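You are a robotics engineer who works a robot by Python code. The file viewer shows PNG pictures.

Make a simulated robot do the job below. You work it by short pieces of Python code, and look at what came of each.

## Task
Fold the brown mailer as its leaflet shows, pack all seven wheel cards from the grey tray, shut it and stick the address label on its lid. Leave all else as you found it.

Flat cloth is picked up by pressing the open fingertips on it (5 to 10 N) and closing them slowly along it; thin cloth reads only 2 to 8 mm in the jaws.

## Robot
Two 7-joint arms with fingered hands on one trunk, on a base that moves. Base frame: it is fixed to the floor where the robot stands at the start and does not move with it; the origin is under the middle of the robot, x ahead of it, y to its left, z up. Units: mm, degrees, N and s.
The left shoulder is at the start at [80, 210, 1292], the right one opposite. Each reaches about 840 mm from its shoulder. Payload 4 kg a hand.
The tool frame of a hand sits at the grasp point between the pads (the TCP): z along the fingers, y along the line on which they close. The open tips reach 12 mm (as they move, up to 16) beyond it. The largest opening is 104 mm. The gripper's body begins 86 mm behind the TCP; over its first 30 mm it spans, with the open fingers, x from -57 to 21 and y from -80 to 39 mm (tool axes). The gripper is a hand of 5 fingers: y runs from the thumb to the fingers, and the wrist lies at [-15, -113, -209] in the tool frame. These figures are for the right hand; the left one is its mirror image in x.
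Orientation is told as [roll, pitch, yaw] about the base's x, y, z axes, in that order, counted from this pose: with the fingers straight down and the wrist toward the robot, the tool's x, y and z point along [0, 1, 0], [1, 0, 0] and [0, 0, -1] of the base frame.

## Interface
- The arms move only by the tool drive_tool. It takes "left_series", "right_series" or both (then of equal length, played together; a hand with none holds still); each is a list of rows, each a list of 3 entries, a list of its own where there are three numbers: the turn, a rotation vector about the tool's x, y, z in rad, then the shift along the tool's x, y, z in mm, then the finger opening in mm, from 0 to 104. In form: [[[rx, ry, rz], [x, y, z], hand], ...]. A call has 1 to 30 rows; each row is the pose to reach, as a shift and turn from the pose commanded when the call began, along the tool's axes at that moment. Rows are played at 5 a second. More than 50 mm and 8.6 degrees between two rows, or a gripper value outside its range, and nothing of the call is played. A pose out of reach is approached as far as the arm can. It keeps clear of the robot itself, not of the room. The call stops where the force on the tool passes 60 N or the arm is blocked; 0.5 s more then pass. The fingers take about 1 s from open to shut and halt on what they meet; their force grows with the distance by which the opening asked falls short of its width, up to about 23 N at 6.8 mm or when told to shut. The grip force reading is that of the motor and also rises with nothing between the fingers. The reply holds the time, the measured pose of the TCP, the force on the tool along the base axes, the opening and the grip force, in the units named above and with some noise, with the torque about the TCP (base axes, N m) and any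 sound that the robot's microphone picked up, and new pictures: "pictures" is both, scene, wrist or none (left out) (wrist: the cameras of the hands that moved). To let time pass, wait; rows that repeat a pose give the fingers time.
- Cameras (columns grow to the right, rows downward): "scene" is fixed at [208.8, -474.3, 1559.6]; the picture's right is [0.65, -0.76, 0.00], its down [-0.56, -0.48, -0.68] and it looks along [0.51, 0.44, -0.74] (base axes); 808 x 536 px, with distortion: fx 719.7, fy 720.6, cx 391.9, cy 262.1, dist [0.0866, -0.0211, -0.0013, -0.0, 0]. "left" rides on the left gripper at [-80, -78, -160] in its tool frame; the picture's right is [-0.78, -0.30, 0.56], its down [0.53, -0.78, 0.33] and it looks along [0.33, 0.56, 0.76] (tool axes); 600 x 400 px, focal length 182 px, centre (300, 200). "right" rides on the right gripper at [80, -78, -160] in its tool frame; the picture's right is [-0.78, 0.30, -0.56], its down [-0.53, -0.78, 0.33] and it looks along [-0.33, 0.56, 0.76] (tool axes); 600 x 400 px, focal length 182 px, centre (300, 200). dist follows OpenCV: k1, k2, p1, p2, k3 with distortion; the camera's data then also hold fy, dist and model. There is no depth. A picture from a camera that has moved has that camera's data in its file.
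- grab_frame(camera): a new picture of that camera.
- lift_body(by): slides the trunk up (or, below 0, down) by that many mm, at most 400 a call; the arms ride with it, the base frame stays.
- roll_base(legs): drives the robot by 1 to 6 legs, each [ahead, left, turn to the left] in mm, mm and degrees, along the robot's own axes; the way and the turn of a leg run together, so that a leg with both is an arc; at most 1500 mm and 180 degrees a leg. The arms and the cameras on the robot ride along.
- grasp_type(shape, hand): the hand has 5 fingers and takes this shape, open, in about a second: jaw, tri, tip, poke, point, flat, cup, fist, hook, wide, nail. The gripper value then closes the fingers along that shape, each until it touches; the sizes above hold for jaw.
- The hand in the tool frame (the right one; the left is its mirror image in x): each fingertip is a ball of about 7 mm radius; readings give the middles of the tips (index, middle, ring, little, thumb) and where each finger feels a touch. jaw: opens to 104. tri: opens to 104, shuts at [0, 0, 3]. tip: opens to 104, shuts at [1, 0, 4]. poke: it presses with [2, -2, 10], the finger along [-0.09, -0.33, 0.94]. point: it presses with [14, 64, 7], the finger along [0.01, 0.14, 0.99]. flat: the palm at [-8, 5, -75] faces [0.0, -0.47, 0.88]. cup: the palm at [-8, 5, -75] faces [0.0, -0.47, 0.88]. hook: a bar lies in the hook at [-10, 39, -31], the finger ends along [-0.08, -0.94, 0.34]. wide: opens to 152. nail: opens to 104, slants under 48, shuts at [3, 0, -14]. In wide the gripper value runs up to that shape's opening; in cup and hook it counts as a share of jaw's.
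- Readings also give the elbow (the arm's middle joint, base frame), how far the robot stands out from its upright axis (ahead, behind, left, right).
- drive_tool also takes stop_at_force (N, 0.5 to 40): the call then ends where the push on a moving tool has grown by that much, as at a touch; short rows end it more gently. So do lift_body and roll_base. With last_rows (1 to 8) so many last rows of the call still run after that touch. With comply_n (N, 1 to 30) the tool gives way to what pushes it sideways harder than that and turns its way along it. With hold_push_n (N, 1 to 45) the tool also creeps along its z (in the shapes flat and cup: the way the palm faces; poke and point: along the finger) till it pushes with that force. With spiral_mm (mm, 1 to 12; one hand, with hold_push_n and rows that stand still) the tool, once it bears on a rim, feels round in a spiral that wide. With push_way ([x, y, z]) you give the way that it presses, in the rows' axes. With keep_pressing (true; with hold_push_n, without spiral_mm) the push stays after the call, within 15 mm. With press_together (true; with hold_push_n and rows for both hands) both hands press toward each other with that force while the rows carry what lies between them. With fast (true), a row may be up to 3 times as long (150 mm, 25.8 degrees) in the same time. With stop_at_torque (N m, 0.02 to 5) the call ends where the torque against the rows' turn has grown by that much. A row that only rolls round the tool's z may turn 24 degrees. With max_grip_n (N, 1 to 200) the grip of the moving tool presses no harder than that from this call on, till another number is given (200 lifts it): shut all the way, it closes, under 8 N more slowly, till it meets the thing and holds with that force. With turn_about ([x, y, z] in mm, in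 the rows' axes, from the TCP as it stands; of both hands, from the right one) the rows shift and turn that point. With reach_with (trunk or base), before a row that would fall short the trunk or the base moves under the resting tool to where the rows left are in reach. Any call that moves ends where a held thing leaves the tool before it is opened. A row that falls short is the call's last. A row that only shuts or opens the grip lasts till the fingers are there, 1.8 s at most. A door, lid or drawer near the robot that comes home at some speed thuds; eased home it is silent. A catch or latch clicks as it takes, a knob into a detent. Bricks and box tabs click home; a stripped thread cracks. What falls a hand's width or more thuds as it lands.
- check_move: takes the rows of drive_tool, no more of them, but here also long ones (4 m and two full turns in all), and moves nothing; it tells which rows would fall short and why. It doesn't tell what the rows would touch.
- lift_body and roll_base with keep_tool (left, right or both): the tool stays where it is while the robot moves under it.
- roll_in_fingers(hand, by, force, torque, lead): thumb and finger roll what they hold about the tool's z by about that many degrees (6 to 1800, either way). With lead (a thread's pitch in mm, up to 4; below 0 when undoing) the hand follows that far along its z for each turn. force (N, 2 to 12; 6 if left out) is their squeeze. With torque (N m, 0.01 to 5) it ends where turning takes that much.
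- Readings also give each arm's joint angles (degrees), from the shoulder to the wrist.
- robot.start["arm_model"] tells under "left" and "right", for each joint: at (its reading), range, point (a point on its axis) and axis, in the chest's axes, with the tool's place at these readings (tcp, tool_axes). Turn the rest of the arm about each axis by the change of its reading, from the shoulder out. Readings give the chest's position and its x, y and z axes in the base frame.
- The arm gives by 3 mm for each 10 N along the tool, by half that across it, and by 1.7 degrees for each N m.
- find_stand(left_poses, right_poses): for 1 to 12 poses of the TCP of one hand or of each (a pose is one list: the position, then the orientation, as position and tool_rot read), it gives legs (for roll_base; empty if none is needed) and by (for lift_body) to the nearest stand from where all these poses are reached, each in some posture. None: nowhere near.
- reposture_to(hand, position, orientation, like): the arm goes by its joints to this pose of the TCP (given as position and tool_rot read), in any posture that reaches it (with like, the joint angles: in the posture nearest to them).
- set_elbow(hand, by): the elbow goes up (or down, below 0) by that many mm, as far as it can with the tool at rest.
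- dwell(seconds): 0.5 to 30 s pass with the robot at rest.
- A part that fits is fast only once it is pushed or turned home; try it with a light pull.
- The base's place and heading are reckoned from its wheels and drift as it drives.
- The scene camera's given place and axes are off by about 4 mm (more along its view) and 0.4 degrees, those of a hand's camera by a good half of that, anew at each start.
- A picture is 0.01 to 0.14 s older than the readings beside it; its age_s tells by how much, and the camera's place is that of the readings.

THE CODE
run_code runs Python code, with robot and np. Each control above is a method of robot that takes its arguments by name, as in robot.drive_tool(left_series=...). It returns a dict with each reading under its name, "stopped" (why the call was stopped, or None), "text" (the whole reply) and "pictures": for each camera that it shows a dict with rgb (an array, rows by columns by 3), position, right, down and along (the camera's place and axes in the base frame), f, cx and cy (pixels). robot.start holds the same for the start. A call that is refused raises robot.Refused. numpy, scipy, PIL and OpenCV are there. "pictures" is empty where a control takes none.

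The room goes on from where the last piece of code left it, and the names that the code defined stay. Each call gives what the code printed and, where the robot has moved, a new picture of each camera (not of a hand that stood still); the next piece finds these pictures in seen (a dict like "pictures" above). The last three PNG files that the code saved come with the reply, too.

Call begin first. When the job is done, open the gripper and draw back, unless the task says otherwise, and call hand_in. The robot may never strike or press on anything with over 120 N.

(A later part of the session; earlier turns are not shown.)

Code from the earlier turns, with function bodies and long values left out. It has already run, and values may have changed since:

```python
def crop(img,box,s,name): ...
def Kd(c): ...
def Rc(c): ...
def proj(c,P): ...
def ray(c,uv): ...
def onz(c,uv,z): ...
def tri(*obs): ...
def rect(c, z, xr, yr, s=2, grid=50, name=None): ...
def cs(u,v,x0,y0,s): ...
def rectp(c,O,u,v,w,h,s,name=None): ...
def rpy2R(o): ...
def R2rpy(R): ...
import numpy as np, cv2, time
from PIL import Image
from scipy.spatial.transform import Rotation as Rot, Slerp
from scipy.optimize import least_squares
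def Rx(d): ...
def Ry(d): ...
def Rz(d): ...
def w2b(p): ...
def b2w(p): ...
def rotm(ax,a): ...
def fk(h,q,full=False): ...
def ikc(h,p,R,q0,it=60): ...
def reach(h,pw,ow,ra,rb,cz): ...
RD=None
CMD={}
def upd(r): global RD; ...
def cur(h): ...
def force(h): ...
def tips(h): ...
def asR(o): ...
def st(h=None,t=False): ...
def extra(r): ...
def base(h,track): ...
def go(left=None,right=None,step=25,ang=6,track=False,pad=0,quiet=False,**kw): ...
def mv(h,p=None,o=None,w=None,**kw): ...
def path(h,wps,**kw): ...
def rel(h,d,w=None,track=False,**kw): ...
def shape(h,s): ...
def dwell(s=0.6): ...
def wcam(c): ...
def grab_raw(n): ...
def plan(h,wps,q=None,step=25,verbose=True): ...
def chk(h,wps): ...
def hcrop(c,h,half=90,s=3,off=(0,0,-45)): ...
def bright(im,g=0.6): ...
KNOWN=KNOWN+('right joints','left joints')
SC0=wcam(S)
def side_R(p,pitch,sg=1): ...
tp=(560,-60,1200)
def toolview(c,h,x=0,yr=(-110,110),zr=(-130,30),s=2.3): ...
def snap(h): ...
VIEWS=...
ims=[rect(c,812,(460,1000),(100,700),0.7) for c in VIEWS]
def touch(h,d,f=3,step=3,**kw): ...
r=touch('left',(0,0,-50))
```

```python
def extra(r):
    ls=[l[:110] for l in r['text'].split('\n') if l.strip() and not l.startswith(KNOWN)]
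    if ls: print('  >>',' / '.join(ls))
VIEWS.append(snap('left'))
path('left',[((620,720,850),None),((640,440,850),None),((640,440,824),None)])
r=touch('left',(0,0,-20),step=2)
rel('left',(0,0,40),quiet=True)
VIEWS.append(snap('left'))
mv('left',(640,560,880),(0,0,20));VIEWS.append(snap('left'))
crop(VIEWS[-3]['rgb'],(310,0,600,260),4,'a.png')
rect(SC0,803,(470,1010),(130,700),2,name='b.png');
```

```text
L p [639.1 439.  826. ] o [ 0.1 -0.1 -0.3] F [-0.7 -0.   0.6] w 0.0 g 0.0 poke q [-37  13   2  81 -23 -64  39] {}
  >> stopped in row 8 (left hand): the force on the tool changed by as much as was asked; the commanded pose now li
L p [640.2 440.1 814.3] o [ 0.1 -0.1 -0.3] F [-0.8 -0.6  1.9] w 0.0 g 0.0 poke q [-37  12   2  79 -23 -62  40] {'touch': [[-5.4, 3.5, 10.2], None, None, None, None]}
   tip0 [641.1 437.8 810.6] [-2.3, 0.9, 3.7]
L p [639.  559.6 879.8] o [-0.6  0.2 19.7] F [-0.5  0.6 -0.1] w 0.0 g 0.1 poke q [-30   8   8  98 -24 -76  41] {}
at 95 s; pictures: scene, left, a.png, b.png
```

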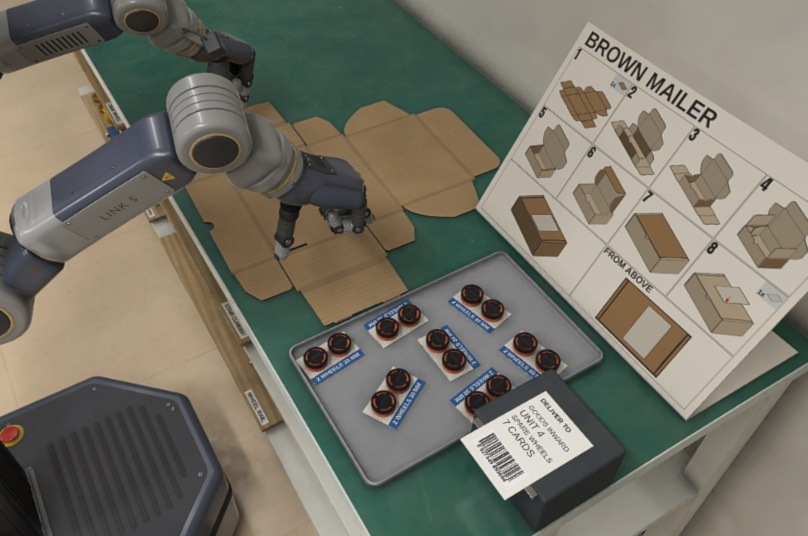

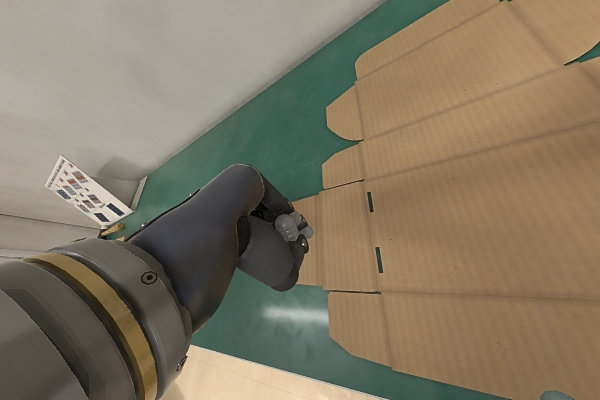

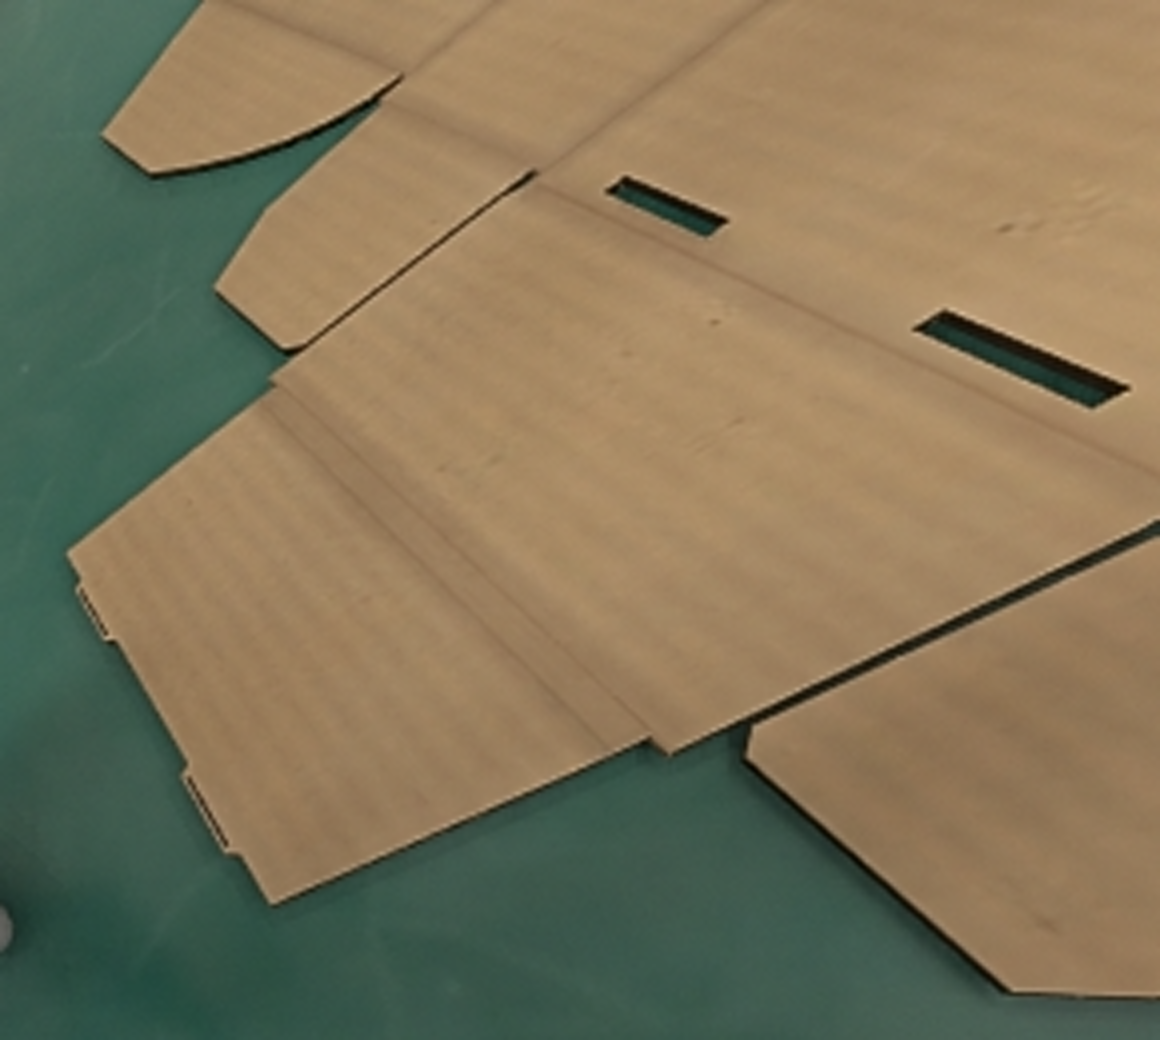

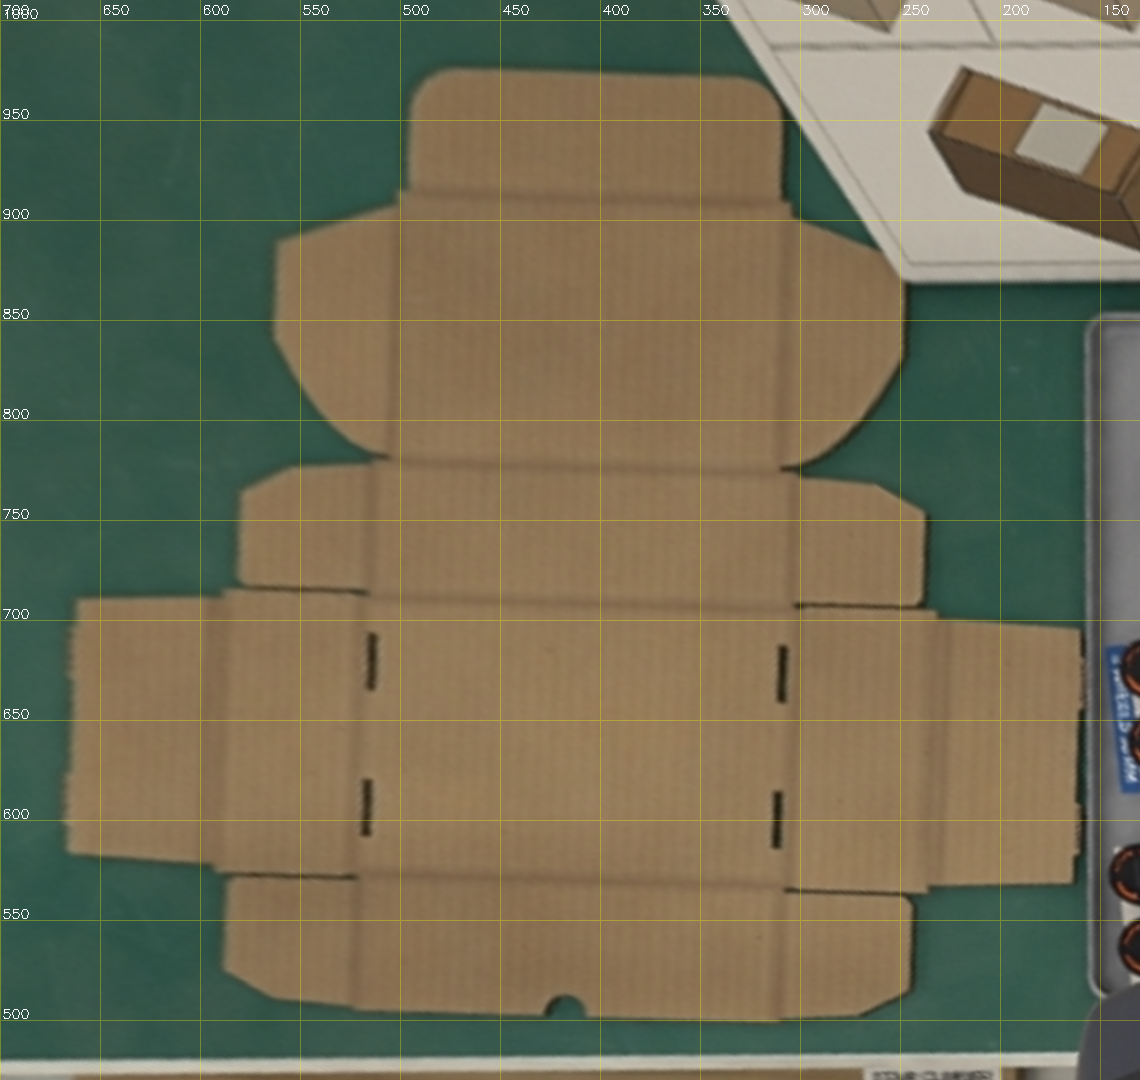

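```python
src=r'''
CORR={k:np.zeros(6) for k in ('scene','left','right')}
def fix(c,name,x=None):
    x=CORR[name] if x is None else x
    d=dict(c);R=Rc(c)
    d['position']=np.array(c['position'])+x[:3]@R
    R2=Rot.from_rotvec(np.radians(x[3:])).as_matrix()@R
    d['right'],d['down'],d['along']=R2
    return d
def grab(n): return fix(grab_raw(n),n)
def seenc(n): return fix(wcam(seen[n]),n)
'''
open('lib3.py','w').write(src);exec(src)
px=[(77,600),(68,852),(240,492),(292,468),(222,968),(272,997),(277,241),(274,338),(372,661),(367,807),(783,674),(777,819),(565,1000),(860,1014),(911,991),(925,513),(875,485),(1080,630),(1073,882),(905,357),(420,85),(400,195),(790,207),(225,593),(217,872),(930,890),(935,614)]
CP=np.array([(1010-v/2,700-u/2,803.) for u,v in px])
def feat(im):
    f=im.astype(np.float32);return (f[...,0]-f[...,1]*0.6)
def patch(c,P,h,s=3):
    X,Y=np.meshgrid(P[0]+np.arange(-h*s,h*s+1)/s,P[1]+np.arange(-h*s,h*s+1)/s,indexing='ij')
    uv=proj(c,np.stack([X.ravel(),Y.ravel(),np.full(X.size,P[2])],1)).reshape(X.shape+(2,)).astype(np.float32)
    H,W=c['rgb'].shape[:2]
    if uv.min()<1 or uv[...,0].max()>W-2 or uv[...,1].max()>H-2: return None
    return cv2.GaussianBlur(feat(cv2.remap(c['rgb'],uv[...,0],uv[...,1],cv2.INTER_CUBIC)),(0,0),3)
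OBS=[]
for j,P in enumerate(CP):
    t=patch(SC0,P,13);OBS.append((-1,j,proj(SC0,P)[0]))
    for i,c in enumerate(VIEWS):
        w=patch(c,P+[6,0,0],26)
        if w is None: continue
        m=cv2.matchTemplate(w,t,cv2.TM_CCOEFF_NORMED);_,mx,_,loc=cv2.minMaxLoc(m)
        if mx>0.9: OBS.append((i,j,proj(c,P+[6+(loc[1]-39)/3,(loc[0]-39)/3,0])[0]))
print(len(OBS))
def res(x):
    cs_={'scene':x[:6],'left':x[6:12],'right':x[12:18]};Pp=x[18:].reshape(-1,2)
    cams={-1:fix(SC0,'scene',cs_['scene'])}
    for i,c in enumerate(VIEWS): cams[i]=fix(c,c['hand'],cs_[c['hand']])
    o=[]
    for i,c in cams.items():
        ob=[b for b in OBS if b[0]==i]
        if ob: o.append((proj(c,np.c_[Pp[[b[1] for b in ob]],np.full(len(ob),803.)])-np.array([b[2] for b in ob])).ravel()/0.7)
    o.append(x[:18]/np.array([8,8,8,.6,.6,.6]+[2,2,2,.3,.3,.3]*2))
    return np.concatenate(o)
x0=np.r_[np.zeros(18),CP[:,:2].ravel()]
sol=least_squares(res,x0,loss='soft_l1')
print(np.median(abs(res(x0))),np.median(abs(sol.fun)),np.percentile(abs(sol.fun),90))
for k,i in (('scene',0),('left',6),('right',12)): CORR[k]=sol.x[i:i+6];print(k,CORR[k].round(2).tolist())
CP2=sol.x[18:].reshape(-1,2);print((CP2-CP[:,:2]).round(1).tolist())
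SC=fix(SC0,'scene')
c=fix(VIEWS[-1],'left')
rect(c,803,(490,1000),(330,700),2.5,grid=20,name='a.png');
```

```text
210
7.592724777941292 0.3100666158337313 0.9623484815990936
scene [0.0, 2.86, -3.5, 0.01, -0.59, -0.22]
left [-1.62, 2.68, 2.17, -0.15, -0.03, -0.29]
right [-0.44, -1.45, -4.62, 0.28, -0.11, -0.26]
[[11.0, -9.9], [11.0, -9.8], [10.4, -9.7], [10.3, -9.7], [9.8, -9.2], [9.6, -8.8], [11.1, -10.6], [11.7, -10.5], [8.5, -9.7], [8.8, -9.3], [7.9, -9.1], [7.4, -8.7], [8.3, -8.6], [7.8, -8.1], [7.4, -7.1], [7.8, -8.9], [7.8, -8.9], [6.7, -8.9], [5.9, -7.9], [6.5, -9.7], [10.4, -11.3], [10.1, -10.6], [8.4, -10.2], [10.6, -9.7], [10.2, -9.2], [7.1, -7.7], [7.2, -9.0]]
at 95 s; pictures: a.png
```

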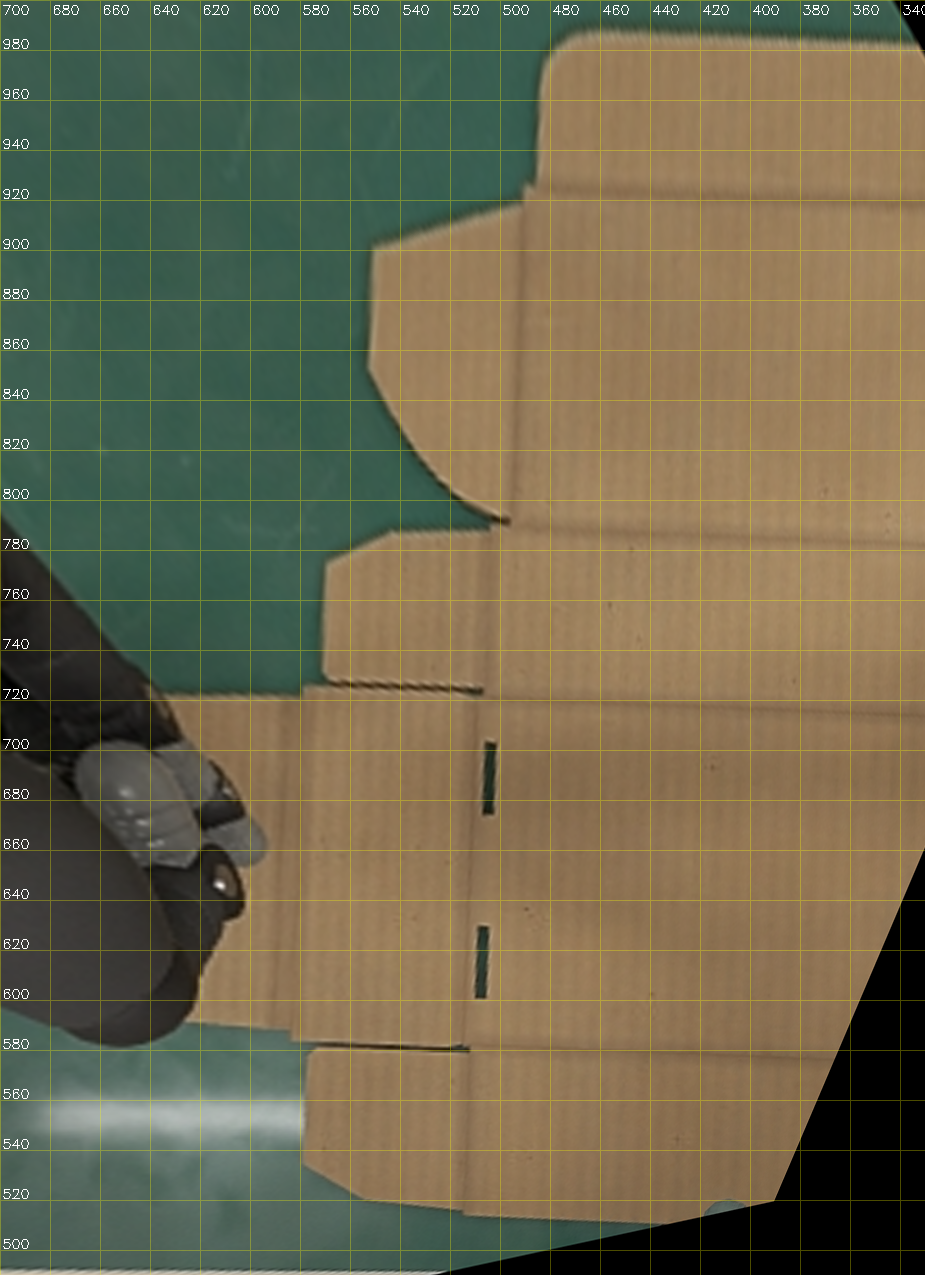

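```python
sl=CP2[8:12];BC=sl.mean(0);d=(sl[0]+sl[1])/2-(sl[2]+sl[3])/2;BY=-np.degrees(np.arctan2(d[0],d[1]))
print(BC,BY,np.linalg.norm(d))
Q=(np.c_[CP2-BC,np.zeros(len(CP2))]@Rz(BY))[:,:2];print(Q.round(1).tolist())
def incam(c,o,R):
    d=dict(c);d['position']=(np.array(c['position'])-o)@R
    for k in ('right','down','along'): d[k]=np.array(c[k])@R
    return d
o=np.r_[BC,0];Rb=Rz(BY)
acc=0;ws=0
for c in [VIEWS[0],VIEWS[2],VIEWS[8],VIEWS[-1],VIEWS[4]]:
    cc=incam(fix(c,c['hand']),o,Rb);im=rect(cc,803,(-150,350),(-20,270),3,grid=0).astype(float)
    m=(im.sum(2,keepdims=True)>0)&(im[...,:1]+25>im[...,2:3]*0)
    acc=acc+im*m;ws=ws+m
im=(acc/np.maximum(ws,1)).astype(np.uint8)
for x in range(-140,351,10):
    cv2.line(im,(0,(350-x)*3),(8 if x%50 else 20,(350-x)*3),(255,255,0),1)
Image.fromarray(im).save('a.png')
```

```text
[648.  403.4] -2.0265402147231164 204.77560067425293
[[64.2, 250.6], [-61.9, 250.7], [120.4, 171.2], [133.2, 145.7], [-118.3, 172.3], [-132.2, 147.2], [247.3, 156.3], [199.3, 156.2], [36.4, 102.2], [-36.4, 102.6], [36.6, -102.8], [-36.6, -102.0], [-129.8, 0.9], [-132.1, -146.2], [-120.2, -170.4], [119.4, -170.8], [132.5, -145.2], [62.6, -250.3], [-64.3, -250.2], [195.7, -158.8], [327.0, 86.9], [271.4, 95.6], [270.6, -99.1], [69.9, 176.9], [-70.1, 176.5], [-69.6, -178.7], [68.5, -177.6]]
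at 95 s; pictures: a.png
```

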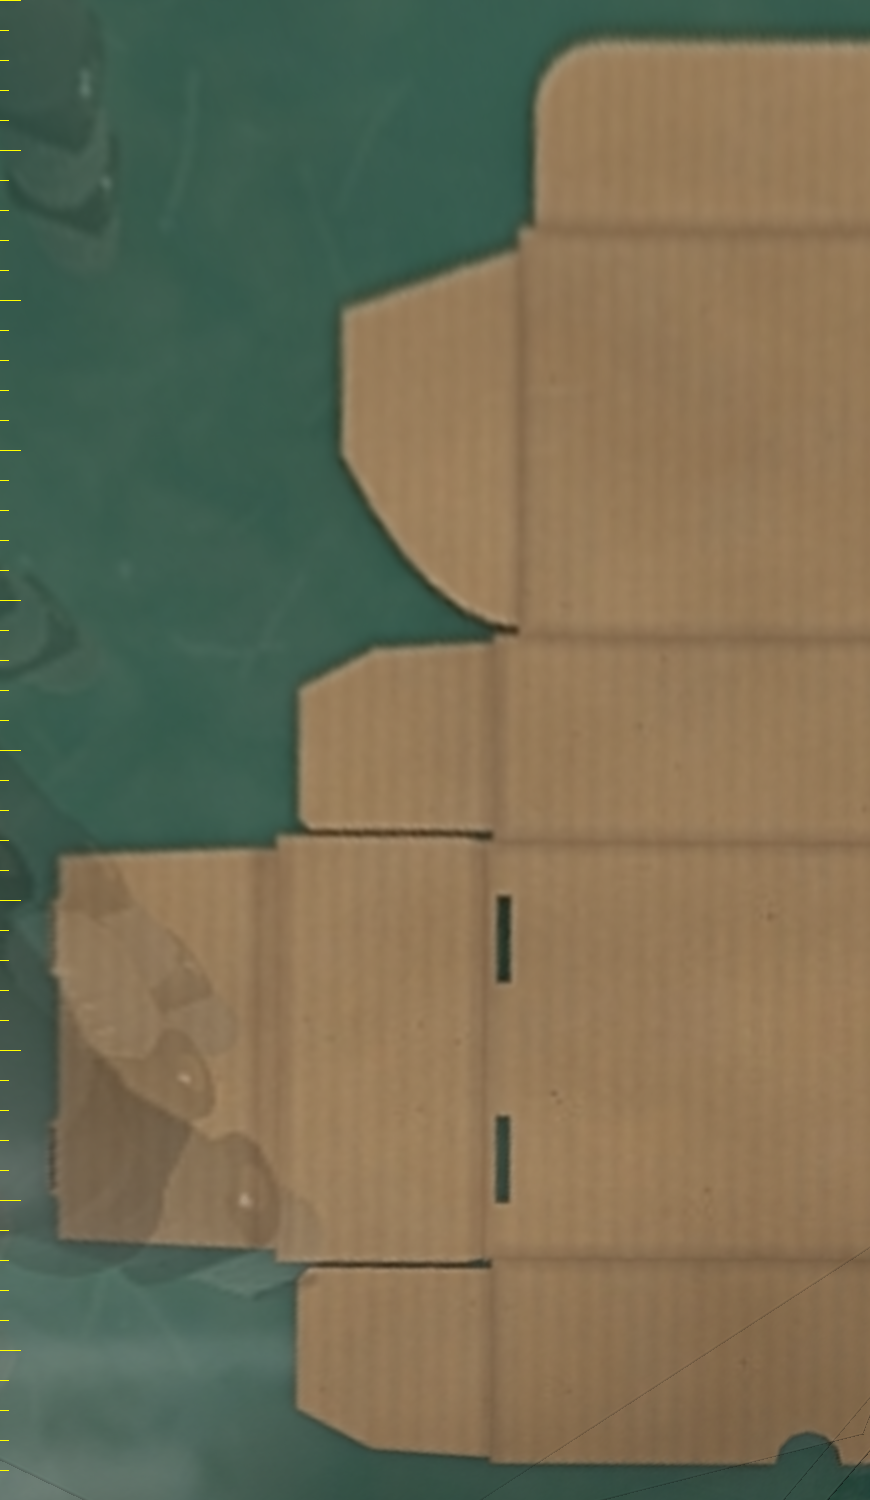

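```python
src=r'''
ZT=800.;Z0=801.7
def mir(P,s): return [(u,v*s) for u,v in P]
PAN={}
def addp(n,par,hp,ax,poly): PAN[n]=dict(par=par,hp=np.array(list(hp)+[0.]),ax=np.array(list(ax)+[0.]),poly=np.array([list(p)+[0.] for p in poly]))
addp('base',None,(0,0),(0,1),[(-69.5,-108.3),(-69.5,108.3),(69.5,108.3),(69.5,-108.3)])
addp('F','base',(-69.5,0),(0,1),[(-69.5,-106),(-137.7,-106),(-137.7,-10),(-131,-7),(-127.7,0),(-131,7),(-137.7,10),(-137.7,106),(-69.5,106)])
addp('B','base',(69.5,0),(0,-1),[(69.5,-106),(137.7,-106),(137.7,106),(69.5,106)])
addp('lid','B',(137.7,0),(0,-1),[(137.7,-96.7),(273,-96.7),(273,96.7),(137.7,96.7)])
addp('T','lid',(273,0),(0,-1),[(273,-92),(316,-92),(330.5,-86),(336.5,-72),(336.5,72),(330.5,86),(316,92),(273,92)])
EAR=[(72.7,106),(72.7,167),(76,171),(119.5,171),(132.7,146),(135.5,106)]
for s,k in ((1,'l'),(-1,'r')):
    addp('F'+k,'F',(0,106*s),(s,0),mir([(-u,v) for u,v in EAR],s))
    addp('B'+k,'B',(0,106*s),(s,0),mir(EAR,s))
    addp('S'+k,'base',(0,108.3*s),(s,0),mir([(-71,108.3),(-71,177.5),(71,177.5),(71,108.3)],s))
    addp('R'+k,'S'+k,(0,177.5*s),(s,0),mir([(-66.5,177.5),(-66.5,184.5),(66.5,184.5),(66.5,177.5)],s))
    addp('I'+k,'R'+k,(0,184.5*s),(s,0),mir([(-66.5,184.5),(-64,250.5),(-48.5,250.5),(-48.5,252.7),(-24.5,252.7),(-24.5,250.5),(24.5,250.5),(24.5,252.7),(48.5,252.7),(48.5,250.5),(64,250.5),(66.5,184.5)],s))
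    addp('D'+k,'lid',(0,96.7*s),(s,0),mir([(140.5,96.7),(144,112),(154,126),(172,141),(198,156),(246.5,156),(266.5,96.7)],s))
ANG={n:0. for n in PAN}
def ptf(n,A=None,B=None):
    A=ANG if A is None else A;B=BOX if B is None else B
    if n=='base': return Rz(B[2]),np.array([B[0],B[1],Z0])
    p=PAN[n];R,t=ptf(p['par'],A,B);r=rotm(p['ax'],np.radians(A[n]))
    return R@r,t+R@(p['hp']-r@p['hp'])
def ppt(n,u,v,w=0,B=None,**a):
    R,t=ptf(n,{**ANG,**a},B);return R@np.array([u,v,w],float)+t
def bx(u,v,z): return Rz(BOX[2])@np.array([u,v,0.])+[BOX[0],BOX[1],ZT+z]
def xb(p): return (np.array(p,float)-[BOX[0],BOX[1],ZT])@Rz(BOX[2])
def bo(r=0,p=0,y=0): return Rz(BOX[2])@rpy2R((r,p,y))
def ovl(c,box=None,s=3,names=None,A=None,B=None,g=0.8,draw=True,pts=None,col=(0,255,255)):
    H,W=c['rgb'].shape[:2];box=box or (0,0,W,H);x0,y0,x1,y1=box
    im=bright(cv2.resize(c['rgb'][y0:y1,x0:x1],None,fx=s,fy=s,interpolation=cv2.INTER_CUBIC),g)
    A={**ANG,**(A or {})}
    if draw:
      for n in (names or PAN):
        R,t=ptf(n,A,B);P=PAN[n]['poly']@R.T+t;P=np.vstack([P,P[:1]])
        Q=np.vstack([np.linspace(P[i],P[i+1],max(2,int(np.linalg.norm(P[i+1]-P[i])/4)),endpoint=False) for i in range(len(P)-1)])
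        for u,v in (proj(c,Q)-[x0,y0]+0.5)*s-0.5:
            if 0<=u<im.shape[1] and 0<=v<im.shape[0]: cv2.circle(im,(int(round(u)),int(round(v))),1,col,-1)
    if pts is not None:
        for u,v in (proj(c,pts)-[x0,y0]+0.5)*s-0.5: cv2.circle(im,(int(round(u)),int(round(v))),3,(255,0,0),-1)
    return im
def save(im,n='a.png'): Image.fromarray(im).save(n)
def hst(ims):
    H=max(i.shape[0] for i in ims);return np.hstack([np.pad(i,((0,H-i.shape[0]),(0,4),(0,0))) for i in ims])
def vst(ims):
    W=max(i.shape[1] for i in ims);return np.vstack([np.pad(i,((0,4),(0,W-i.shape[1]),(0,0))) for i in ims])
def autobox(c,names=None,m=15):
    P=np.vstack([PAN[n]['poly']@ptf(n)[0].T+ptf(n)[1] for n in (names or PAN)]);uv=proj(c,P);uv=uv[uv[:,0]>-5000]
    H,W=c['rgb'].shape[:2]
    return (int(np.clip(uv[:,0].min()-m,0,W-20)),int(np.clip(uv[:,1].min()-m,0,H-20)),int(np.clip(uv[:,0].max()+m,20,W)),int(np.clip(uv[:,1].max()+m,20,H)))
def view(c,names=None,size=700,m=25,**k):
    b=autobox(c,names,m);return ovl(c,b,min(size/(b[2]-b[0]),size/(b[3]-b[1])),**k)
def toolat(h,P,R,off):
    return np.array(P,float)-asR(R)@np.array(off,float)
'''
open('lib4.py','w').write(src);exec(src)
BOX=np.array([BC[0],BC[1],BY])
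save(hst([view(SC,size=800),view(fix(VIEWS[10],'left'),size=700)]))
for yaw in (-60,-90):
    plan('left',[((640,470,850),(0,0,yaw)),((620,450,814),(0,0,yaw))])
plan('right',[((530,370,850),(0,0,0)),((530,370,808),(0,0,0)),((530,370,808),(0,-20,0))])
```

```text
plan [640. 470. 850.] q [-18.  17.   7.  81.  26. -74. -51.] err 0.0 0.0 elbow [307. 630. 999.] wrist [ 596.  576. 1059.]
  plan [620. 450. 814.] q [-22.  13.   6.  78.  26. -66. -50.] err 0.0 0.0 elbow [287. 634. 995.] wrist [ 576.  556. 1023.]
  plan [640. 470. 850.] q [-14.  28.   5.  67.  34. -89. -81.] err 0.0 0.0 elbow [ 360.  624. 1017.] wrist [ 655.  584. 1059.]
  plan [620. 450. 814.] q [-16.  24.   5.  65.  35. -82. -81.] err 0.0 0.0 elbow [ 341.  624. 1009.] wrist [ 635.  564. 1023.]
  plan [530. 370. 850.] q [-11. -14. -20. 110. -24. -65.  33.] err 0.1 0.1 elbow [ 159.  210. 1005.] wrist [ 417.  355. 1059.]
  plan [530. 370. 808.] q [-10. -15. -19. 102. -25. -57.  36.] err 0.0 0.0 elbow [ 153.  210. 1006.] wrist [ 417.  355. 1017.]
  plan [530. 370. 808.] q [ -7. -26. -23.  98. -63. -33.  67.] err 0.3 0.1 elbow [  99.  206. 1031.] wrist [352. 355. 966.]
at 95 s; pictures: a.png
```

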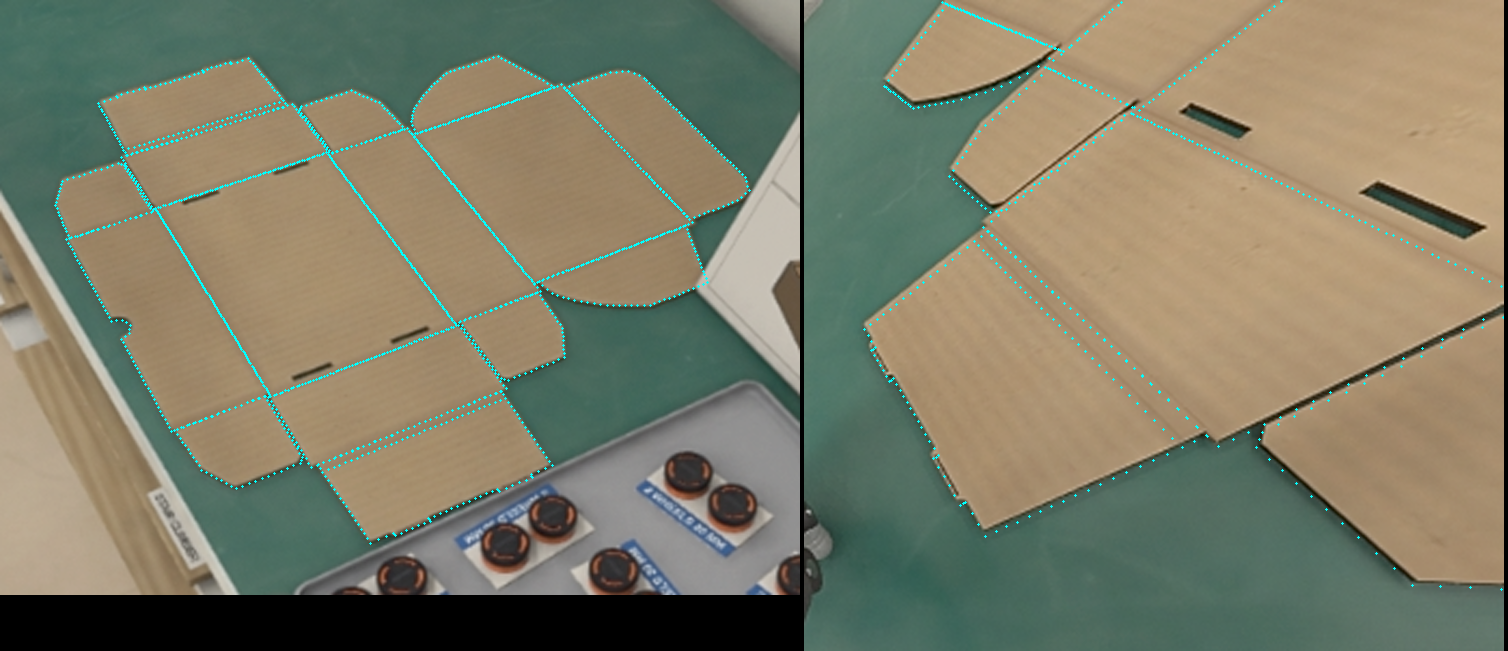

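```python
mv('right',(600,130,980),(0,0,0),quiet=True)
shape('left','tip')
path('left',[(bx(45,0,70),bo(0,0,-80)),(bx(45,0,22),None)],pad=1)
print(RD['left_fingertips'])
r=touch('left',(0,0,-18),step=2)
def press(h,f,n=6,d=(0,0,-1.),mx=2.0):
    d=np.array(d,float);p,R=cur(h)
    if CMD.get(h) is None: CMD[h]=(p,R)
    for i in range(n):
        dwell(0.5);e=f+force(h)@d
        if abs(e)<1: break
        rel(h,d*np.clip(e*0.35,-mx,mx),track=True,quiet=True)
    st(h)
press('left',7)
```

```text
L p [697.  401.7 820. ] o [ -0.1   0.2 -81.9] F [0.6 1.  0.2] w 98.8 g 0.1 tip q [-18  38   0  45  35 -70 -73] {}
[[-0.4, 58.8, 1.4], [8.2, -4.0, -47.5], [24.5, -7.4, -54.5], [35.7, -7.4, -62.5], [0.5, -59.3, 2.2]]
  >> stopped in row 7 (left hand): the force on the tool changed by as much as was asked; the commanded pose now li
L p [696.6 402.  811.8] o [  0.1   0.1 -81.7] F [ 0.8 -0.8  1.8] w 96.4 g 0.1 tip q [-18  38   0  44  35 -69 -74] {'touch': [[-1.5, 57.4, 8.4], None, None, None, [0.0, -58.9, 9.0]]}
   tip0 [703.9 345.8 808.4] [-0.9, 56.7, 3.3]
L p [695.3 403.2 810. ] o [  0.    0.5 -81.7] F [0.3 2.8 8. ] w 96.0 g 0.1 tip q [-18  38   0  43  35 -68 -74] {'touch': [[-0.5, 60.2, 6.7], None, None, None, [-1.8, -62.5, 8.3]]}
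at 111 s; pictures: scene, right, left
```

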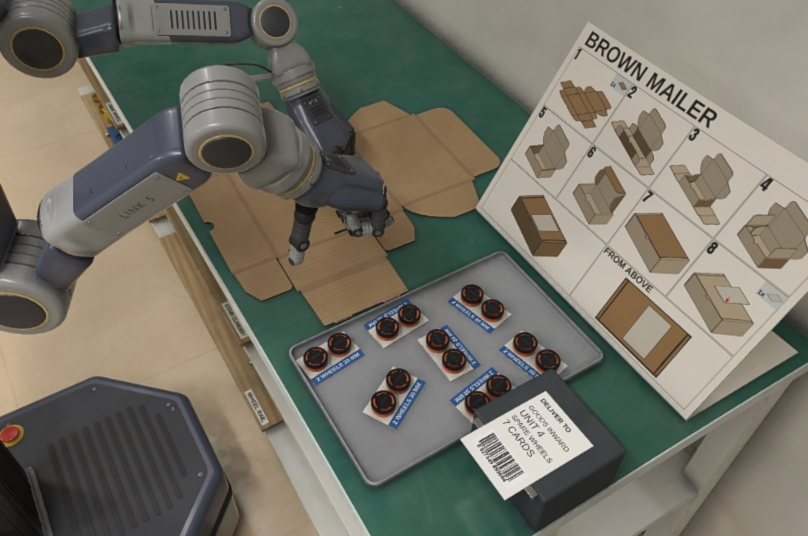

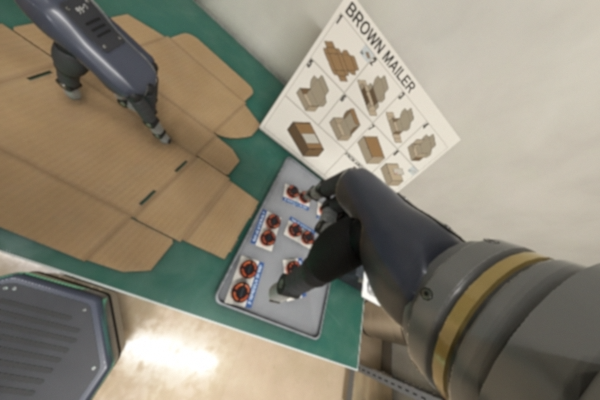

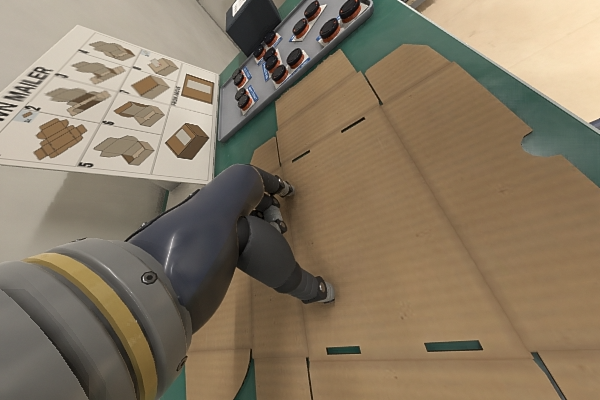

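```python
p,R=CMD['left']
mv('left',p+[0,25,0],Rz(1)@R,track=True,step=5)
mv('left',p+[0,55,0],Rz(2)@R,track=True,step=5)
src=r'''
from scipy.optimize import minimize
from scipy.ndimage import map_coordinates
def edgepts(n,step=5):
    P=PAN[n]['poly'];P=np.vstack([P,P[:1]]);o=[];t=[]
    for i in range(len(P)-1):
        a,b=P[i],P[i+1];L=np.linalg.norm(b-a)
        hp,ax=PAN[n]['hp'],PAN[n]['ax']
        hinge=False
        for m,q in PAN.items():
            if (m==n or q['par']==n) and q['par'] is not None:
                if np.linalg.norm(np.cross(a-q['hp'],q['ax']))<1 and np.linalg.norm(np.cross(b-q['hp'],q['ax']))<1: hinge=True
        if hinge or n=='base': continue
        k=max(1,int(L/step))
        for f in (np.arange(k)+.5)/k: o.append(a+(b-a)*f);t.append((b-a)/L)
    if n=='base':
        for su in (1,-1):
            for sv in (1,-1):
                for e in (99.8,104.8):
                    for f in np.linspace(-12,12,6): o.append((36.5*su+f,e*sv,1.3));t.append((1,0,0))
    return np.array(o,float),np.array(t,float)
EP={n:edgepts(n) for n in PAN}
def gradim(c,sg):
    f=cv2.GaussianBlur(np.log(c['rgb'].astype(np.float32)+15),(0,0),sg)
    return cv2.Sobel(f,cv2.CV_32F,1,0)/8,cv2.Sobel(f,cv2.CV_32F,0,1)/8
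def escore(cams,G,names,A,B,w=0.8):
    P=[];T=[]
    for n in names:
        R,t=ptf(n,A,B);P.append((EP[n][0]+[0,0,w*(n!='base')])@R.T+t);T.append(EP[n][1]@R.T)
    P=np.vstack(P);T=np.vstack(T);s=0
    for c,(gx,gy) in zip(cams,G):
        uv=proj(c,P);d=proj(c,P+T)-uv;d/=np.linalg.norm(d,axis=1)[:,None]+1e-9
        m=uv.astype(np.float32)[None]
        x=cv2.remap(gx,m[...,0],m[...,1],cv2.INTER_LINEAR)[0];y=cv2.remap(gy,m[...,0],m[...,1],cv2.INTER_LINEAR)[0]
        g=np.linalg.norm(x*d[:,1:2]-y*d[:,0:1],axis=1)
        s+=np.mean(np.tanh(g/0.12))
    return s/len(cams)
def fit(cams,names,angs=(),box=False,sgs=(3,1.5,0.8),commit=True,rng=0):
    global BOX
    x=np.array([ANG[a] for a in angs]+(list(BOX) if box else []),float);na=len(angs)
    def un(x): return {**ANG,**dict(zip(angs,x[:na]))},(x[na:] if box else BOX)
    for j,sg in enumerate(sgs):
        G=[gradim(c,sg) for c in cams];f=lambda x:-escore(cams,G,names,*un(x))
        if j==0 and rng:
            for rep in range(2):
              for i in range(na):
                c_=[x+np.eye(len(x))[i]*d for d in np.arange(-rng,rng+1,1.5)];x=min(c_,key=f)
        sim=np.vstack([x,x+np.diag([sg*1.2]*na+([sg*1.2,sg*1.2,sg*.4] if box else []))])
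        r=minimize(f,x,method='Nelder-Mead',options=dict(initial_simplex=sim,xatol=.05,fatol=1e-4,maxfev=900));x=r.x
    A,B=un(x)
    if commit: ANG.update(A);BOX=np.array(B)
    print('fit',{a:round(float(A[a]),1) for a in angs},'BOX',np.round(B,1),'score',round(-r.fun,2))
'''
open('lib5.py','w').write(src);exec(src)
BOX=BOX+[1,55,2]
cs_=[grab(n) for n in ('scene','left','right')]
fit(cs_,list(PAN),box=True)
save(hst([view(cs_[0]),view(cs_[1],size=800)]))
```

```text
L p [696.1 424.7 811.8] o [  0.1   0.7 -81. ] F [ 0.4 -3.3 10.2] w 85.5 g 0.2 tip q [-15  37   1  46  35 -70 -75] {'touch': [None, None, None, None, [-3.9, -58.2, 8.5]]}
L p [696.5 455.2 811.1] o [  0.1   0.3 -79.9] F [-0.  -2.7  7.1] w 87.1 g 0.0 tip q [-12  34   1  50  35 -73 -77] {'touch': [[0.1, 58.6, 8.3], None, None, None, [0.8, -54.7, 8.3]]}
Traceback (most recent call last):
  File "code20", line 61, in <module>
    fit(cs_,list(PAN),box=True)
    ~~~^^^^^^^^^^^^^^^^^^^^^^^^
ValueError: operands could not be broadcast together with shapes (0,) (3,)
at 116 s; pictures: scene, left
```

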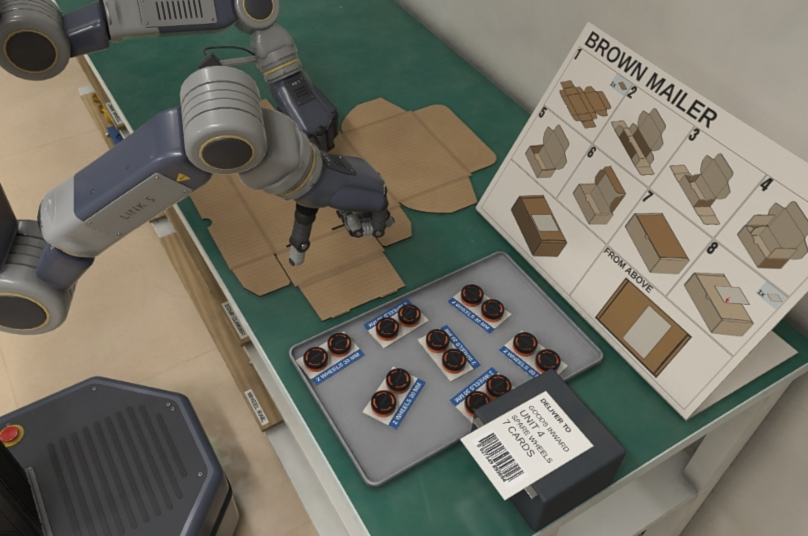

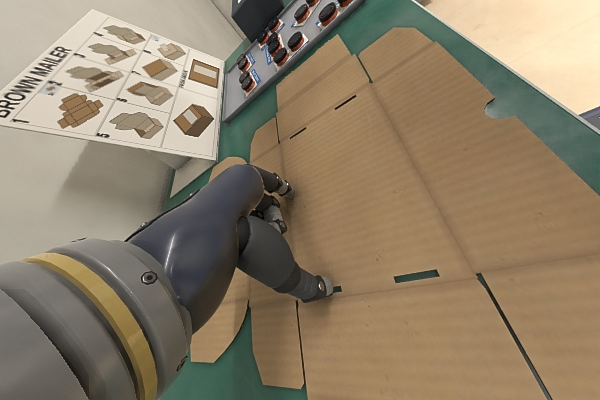

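```python
src=src.replace("return np.array(o,float),np.array(t,float)","return np.array(o,float).reshape(-1,3),np.array(t,float).reshape(-1,3)")
open('lib5.py','w').write(src);exec(src)
BOX=np.array([648,418,-1.5])
fit(cs_,list(PAN),box=True,sgs=(6,3,1.5,.8))
save(hst([view(cs_[0]),view(cs_[1],size=800)]))
print(RD['left_fingertips'],[xb(t) for t in tips('left')[[0,4]]])
```

```text
fit {} BOX [649.5 411.8  -2.2] score 0.65
[[-0.4, 59.0, 2.1], [8.2, -4.0, -47.5], [24.5, -7.4, -54.5], [35.7, -7.4, -62.5], [-0.9, -52.0, 2.2]] [array([ 57.5, -12.6,   8.7]), array([33.3, 95.8,  9.2])]
at 116 s; pictures: a.png
```

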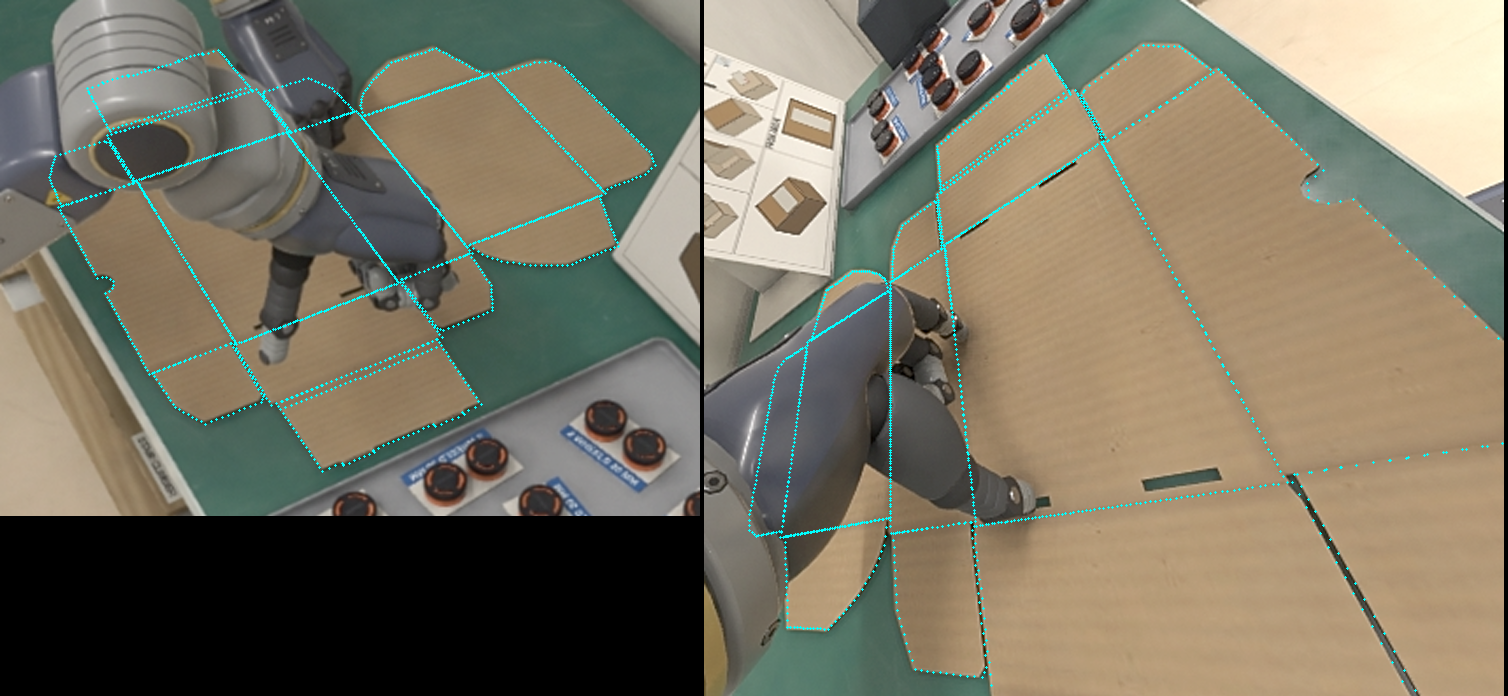

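```python
rel('left',(0,0,20),quiet=True)
path('left',[(bx(5,35,30),bo(0,0,-85),104),(bx(5,35,18),None)],pad=1)
r=touch('left',(0,0,-14),step=2);press('left',12)
shape('right','nail');mv('right',w=44,pad=4,quiet=True)
def tipat(h,i,P,R): return toolat(h,P,R,RD[h+'_fingertips'][i])
Rn=bo(0,-6,0)
print(RD['right_fingertips'])
wps=[((540,250,930),Rn),(tipat('right',4,bx(-150,-65,50),Rn),Rn),(tipat('right',4,bx(-150,-65,16),Rn),Rn)]
plan('right',wps);path('right',wps,pad=1)
r=touch('right',(0,0,-14),step=2,f=2);print([xb(t) for t in tips('right')[[0,4]]])
```

```text
L p [657.7 448.1 818.5] o [  0.1   0.4 -87.3] F [ 0.6 -0.4 -0.8] w 91.4 g 0.0 tip q [-13  30   0  58  36 -79 -79] {}
  >> stopped in row 6 (left hand): the force on the tool changed by as much as was asked; the commanded pose now li
L p [657.8 446.2 811.2] o [  0.    0.3 -87.3] F [0.4 1.2 1.7] w 91.4 g 0.1 tip q [-13  30   0  56  36 -78 -80] {'touch': [[0.5, 58.0, 7.9], None, None, None, [0.0, -58.9, 9.6]]}
   tip0 [660.9 388.4 808.6] [0.4, 57.9, 2.3]
L p [658.4 443.8 812.7] o [  0.1  -0.5 -87.3] F [-1.3 -1.5 12. ] w 88.6 g 0.2 tip q [-13  30   0  56  37 -77 -80] {'touch': [[-3.2, 56.9, 8.9], None, None, None, [-2.8, -60.7, 8.0]]}
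[[0.7, 28.6, -13.9], [-9.4, -4.0, -47.4], [-24.8, -6.8, -54.9], [-37.0, -8.9, -61.6], [1.0, -29.7, -15.1]]
  plan [540. 250. 930.] q [  1. -20.  -2. 127.  -3. -65.   3.] err 0.2 0.2 elbow [ 125.  236. 1015.] wrist [ 405.  240. 1126.]
  plan [528. 350. 838.] q [ -1. -22. -23. 109. -31. -51.  34.] err 0.1 0.1 elbow [ 116.  223. 1020.] wrist [ 393.  340. 1034.]
  plan [528. 350. 804.] q [ -0. -22. -23. 103. -33. -45.  37.] err 0.0 0.0 elbow [ 116.  225. 1020.] wrist [ 393.  341. 1000.]
R p [528.5 350.6 803.9] o [-0.1 -5.9 -2.2] F [-0.3  0.3 -0.3] w 43.7 g 0.1 nail q [  0 -22 -24 103 -33 -45  37] {}
  >> stopped in row 6 (right hand): the force on the tool changed by as much as was asked; the commanded pose now l
R p [528.3 349.7 796. ] o [-0.1 -5.8 -2.2] F [-0.5  1.4  2.1] w 43.5 g 0.1 nail q [  1 -22 -23 101 -34 -44  38] {'touch': [None, None, None, None, [-3.7, -33.2, -6.7]]}
   tip0 [555.4 349.4 812.7] [0.7, 28.6, -13.9]
[array([-91.7, -66. ,  12.7]), array([-149.8,  -65.7,    8. ])]
at 136 s; pictures: scene, right, left
```

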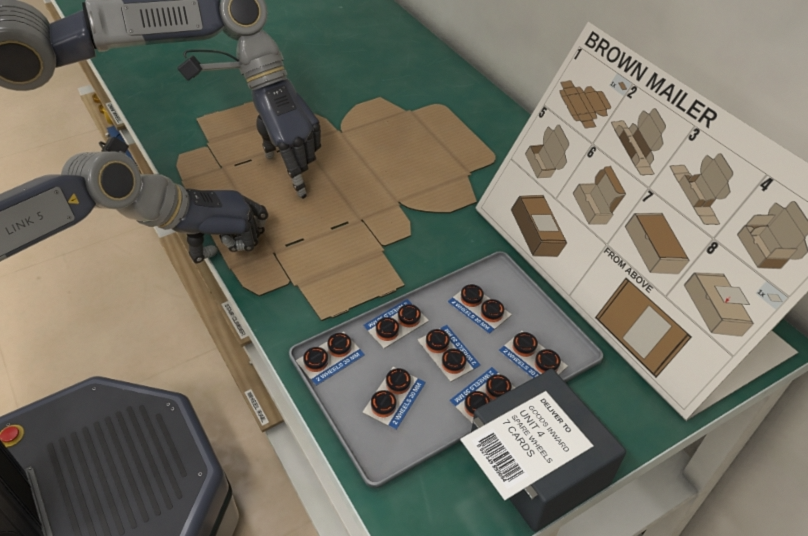

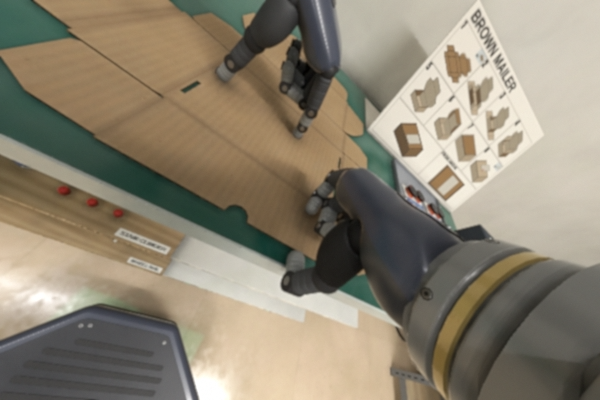

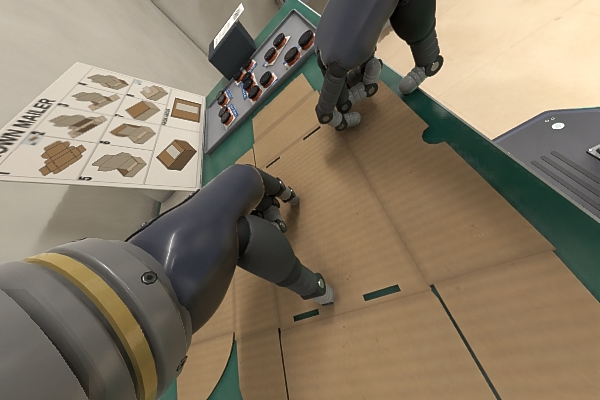

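```python
def tch(h):
    p,R=cur(h);t=RD.get(h+'_touch') or []
    return {i:xb(p+R@np.array(x)).round(1).tolist() for i,x in enumerate(t) if x is not None}
CMD['right']=None;press('right',2.5,n=2)
for i in range(6):
    rel('right',Rz(BOX[2])@[2.5,0,0],track=True,quiet=True,pad=3)
    print(i,xb(tips('right')[4]),force('right'),tch('right'),force('left'))
    if force('right')[0]<-6: break
c=grab('left');save(hst([ovl(c,(340,30,480,170),5,draw=False),ovl(grab('right'),(240,200,360,320),5.8,draw=False)]))
```

```text
R p [529.4 350.8 796.4] o [-0.1 -5.8 -2.2] F [-0.5 -0.7  1.6] w 43.4 g 0.1 nail q [  1 -22 -24 101 -34 -44  38] {'touch': [None, None, None, None, [-3.6, -33.2, -7.1]]}
0 [-145.7  -63.5    8.4] [-2.6  0.2  3.8] {4: [-148.3, -67.5, 0.7]} [-0.5  1.1  1.9]
1 [-145.9  -64.1    9.1] [-0.9 -0.6  3.1] {4: [-148.1, -68.0, 0.9]} [ 0.3 -0.1  2.8]
2 [-145.   -64.2    6.7] [-3.3 -0.3  3.9] {4: [-144.2, -65.8, -1.8]} [ 0.  -0.1  2.4]
3 [-141.7  -63.9    8.1] [-2.5 -1.   3.7] {4: [-139.1, -66.6, -0.8]} [1.6 0.5 3.6]
4 [-138.7  -63.4    9. ] [-2.8 -0.5  1.8] {4: [-135.5, -65.4, 0.6]} [0.4 0.7 2.5]
5 [-137.4  -63.     9.9] [-2.4  0.5  2.5] {4: [-136.0, -65.6, 1.8]} [ 1.4 -0.1  1.6]
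at 146 s; pictures: scene, right, left, a.png
```

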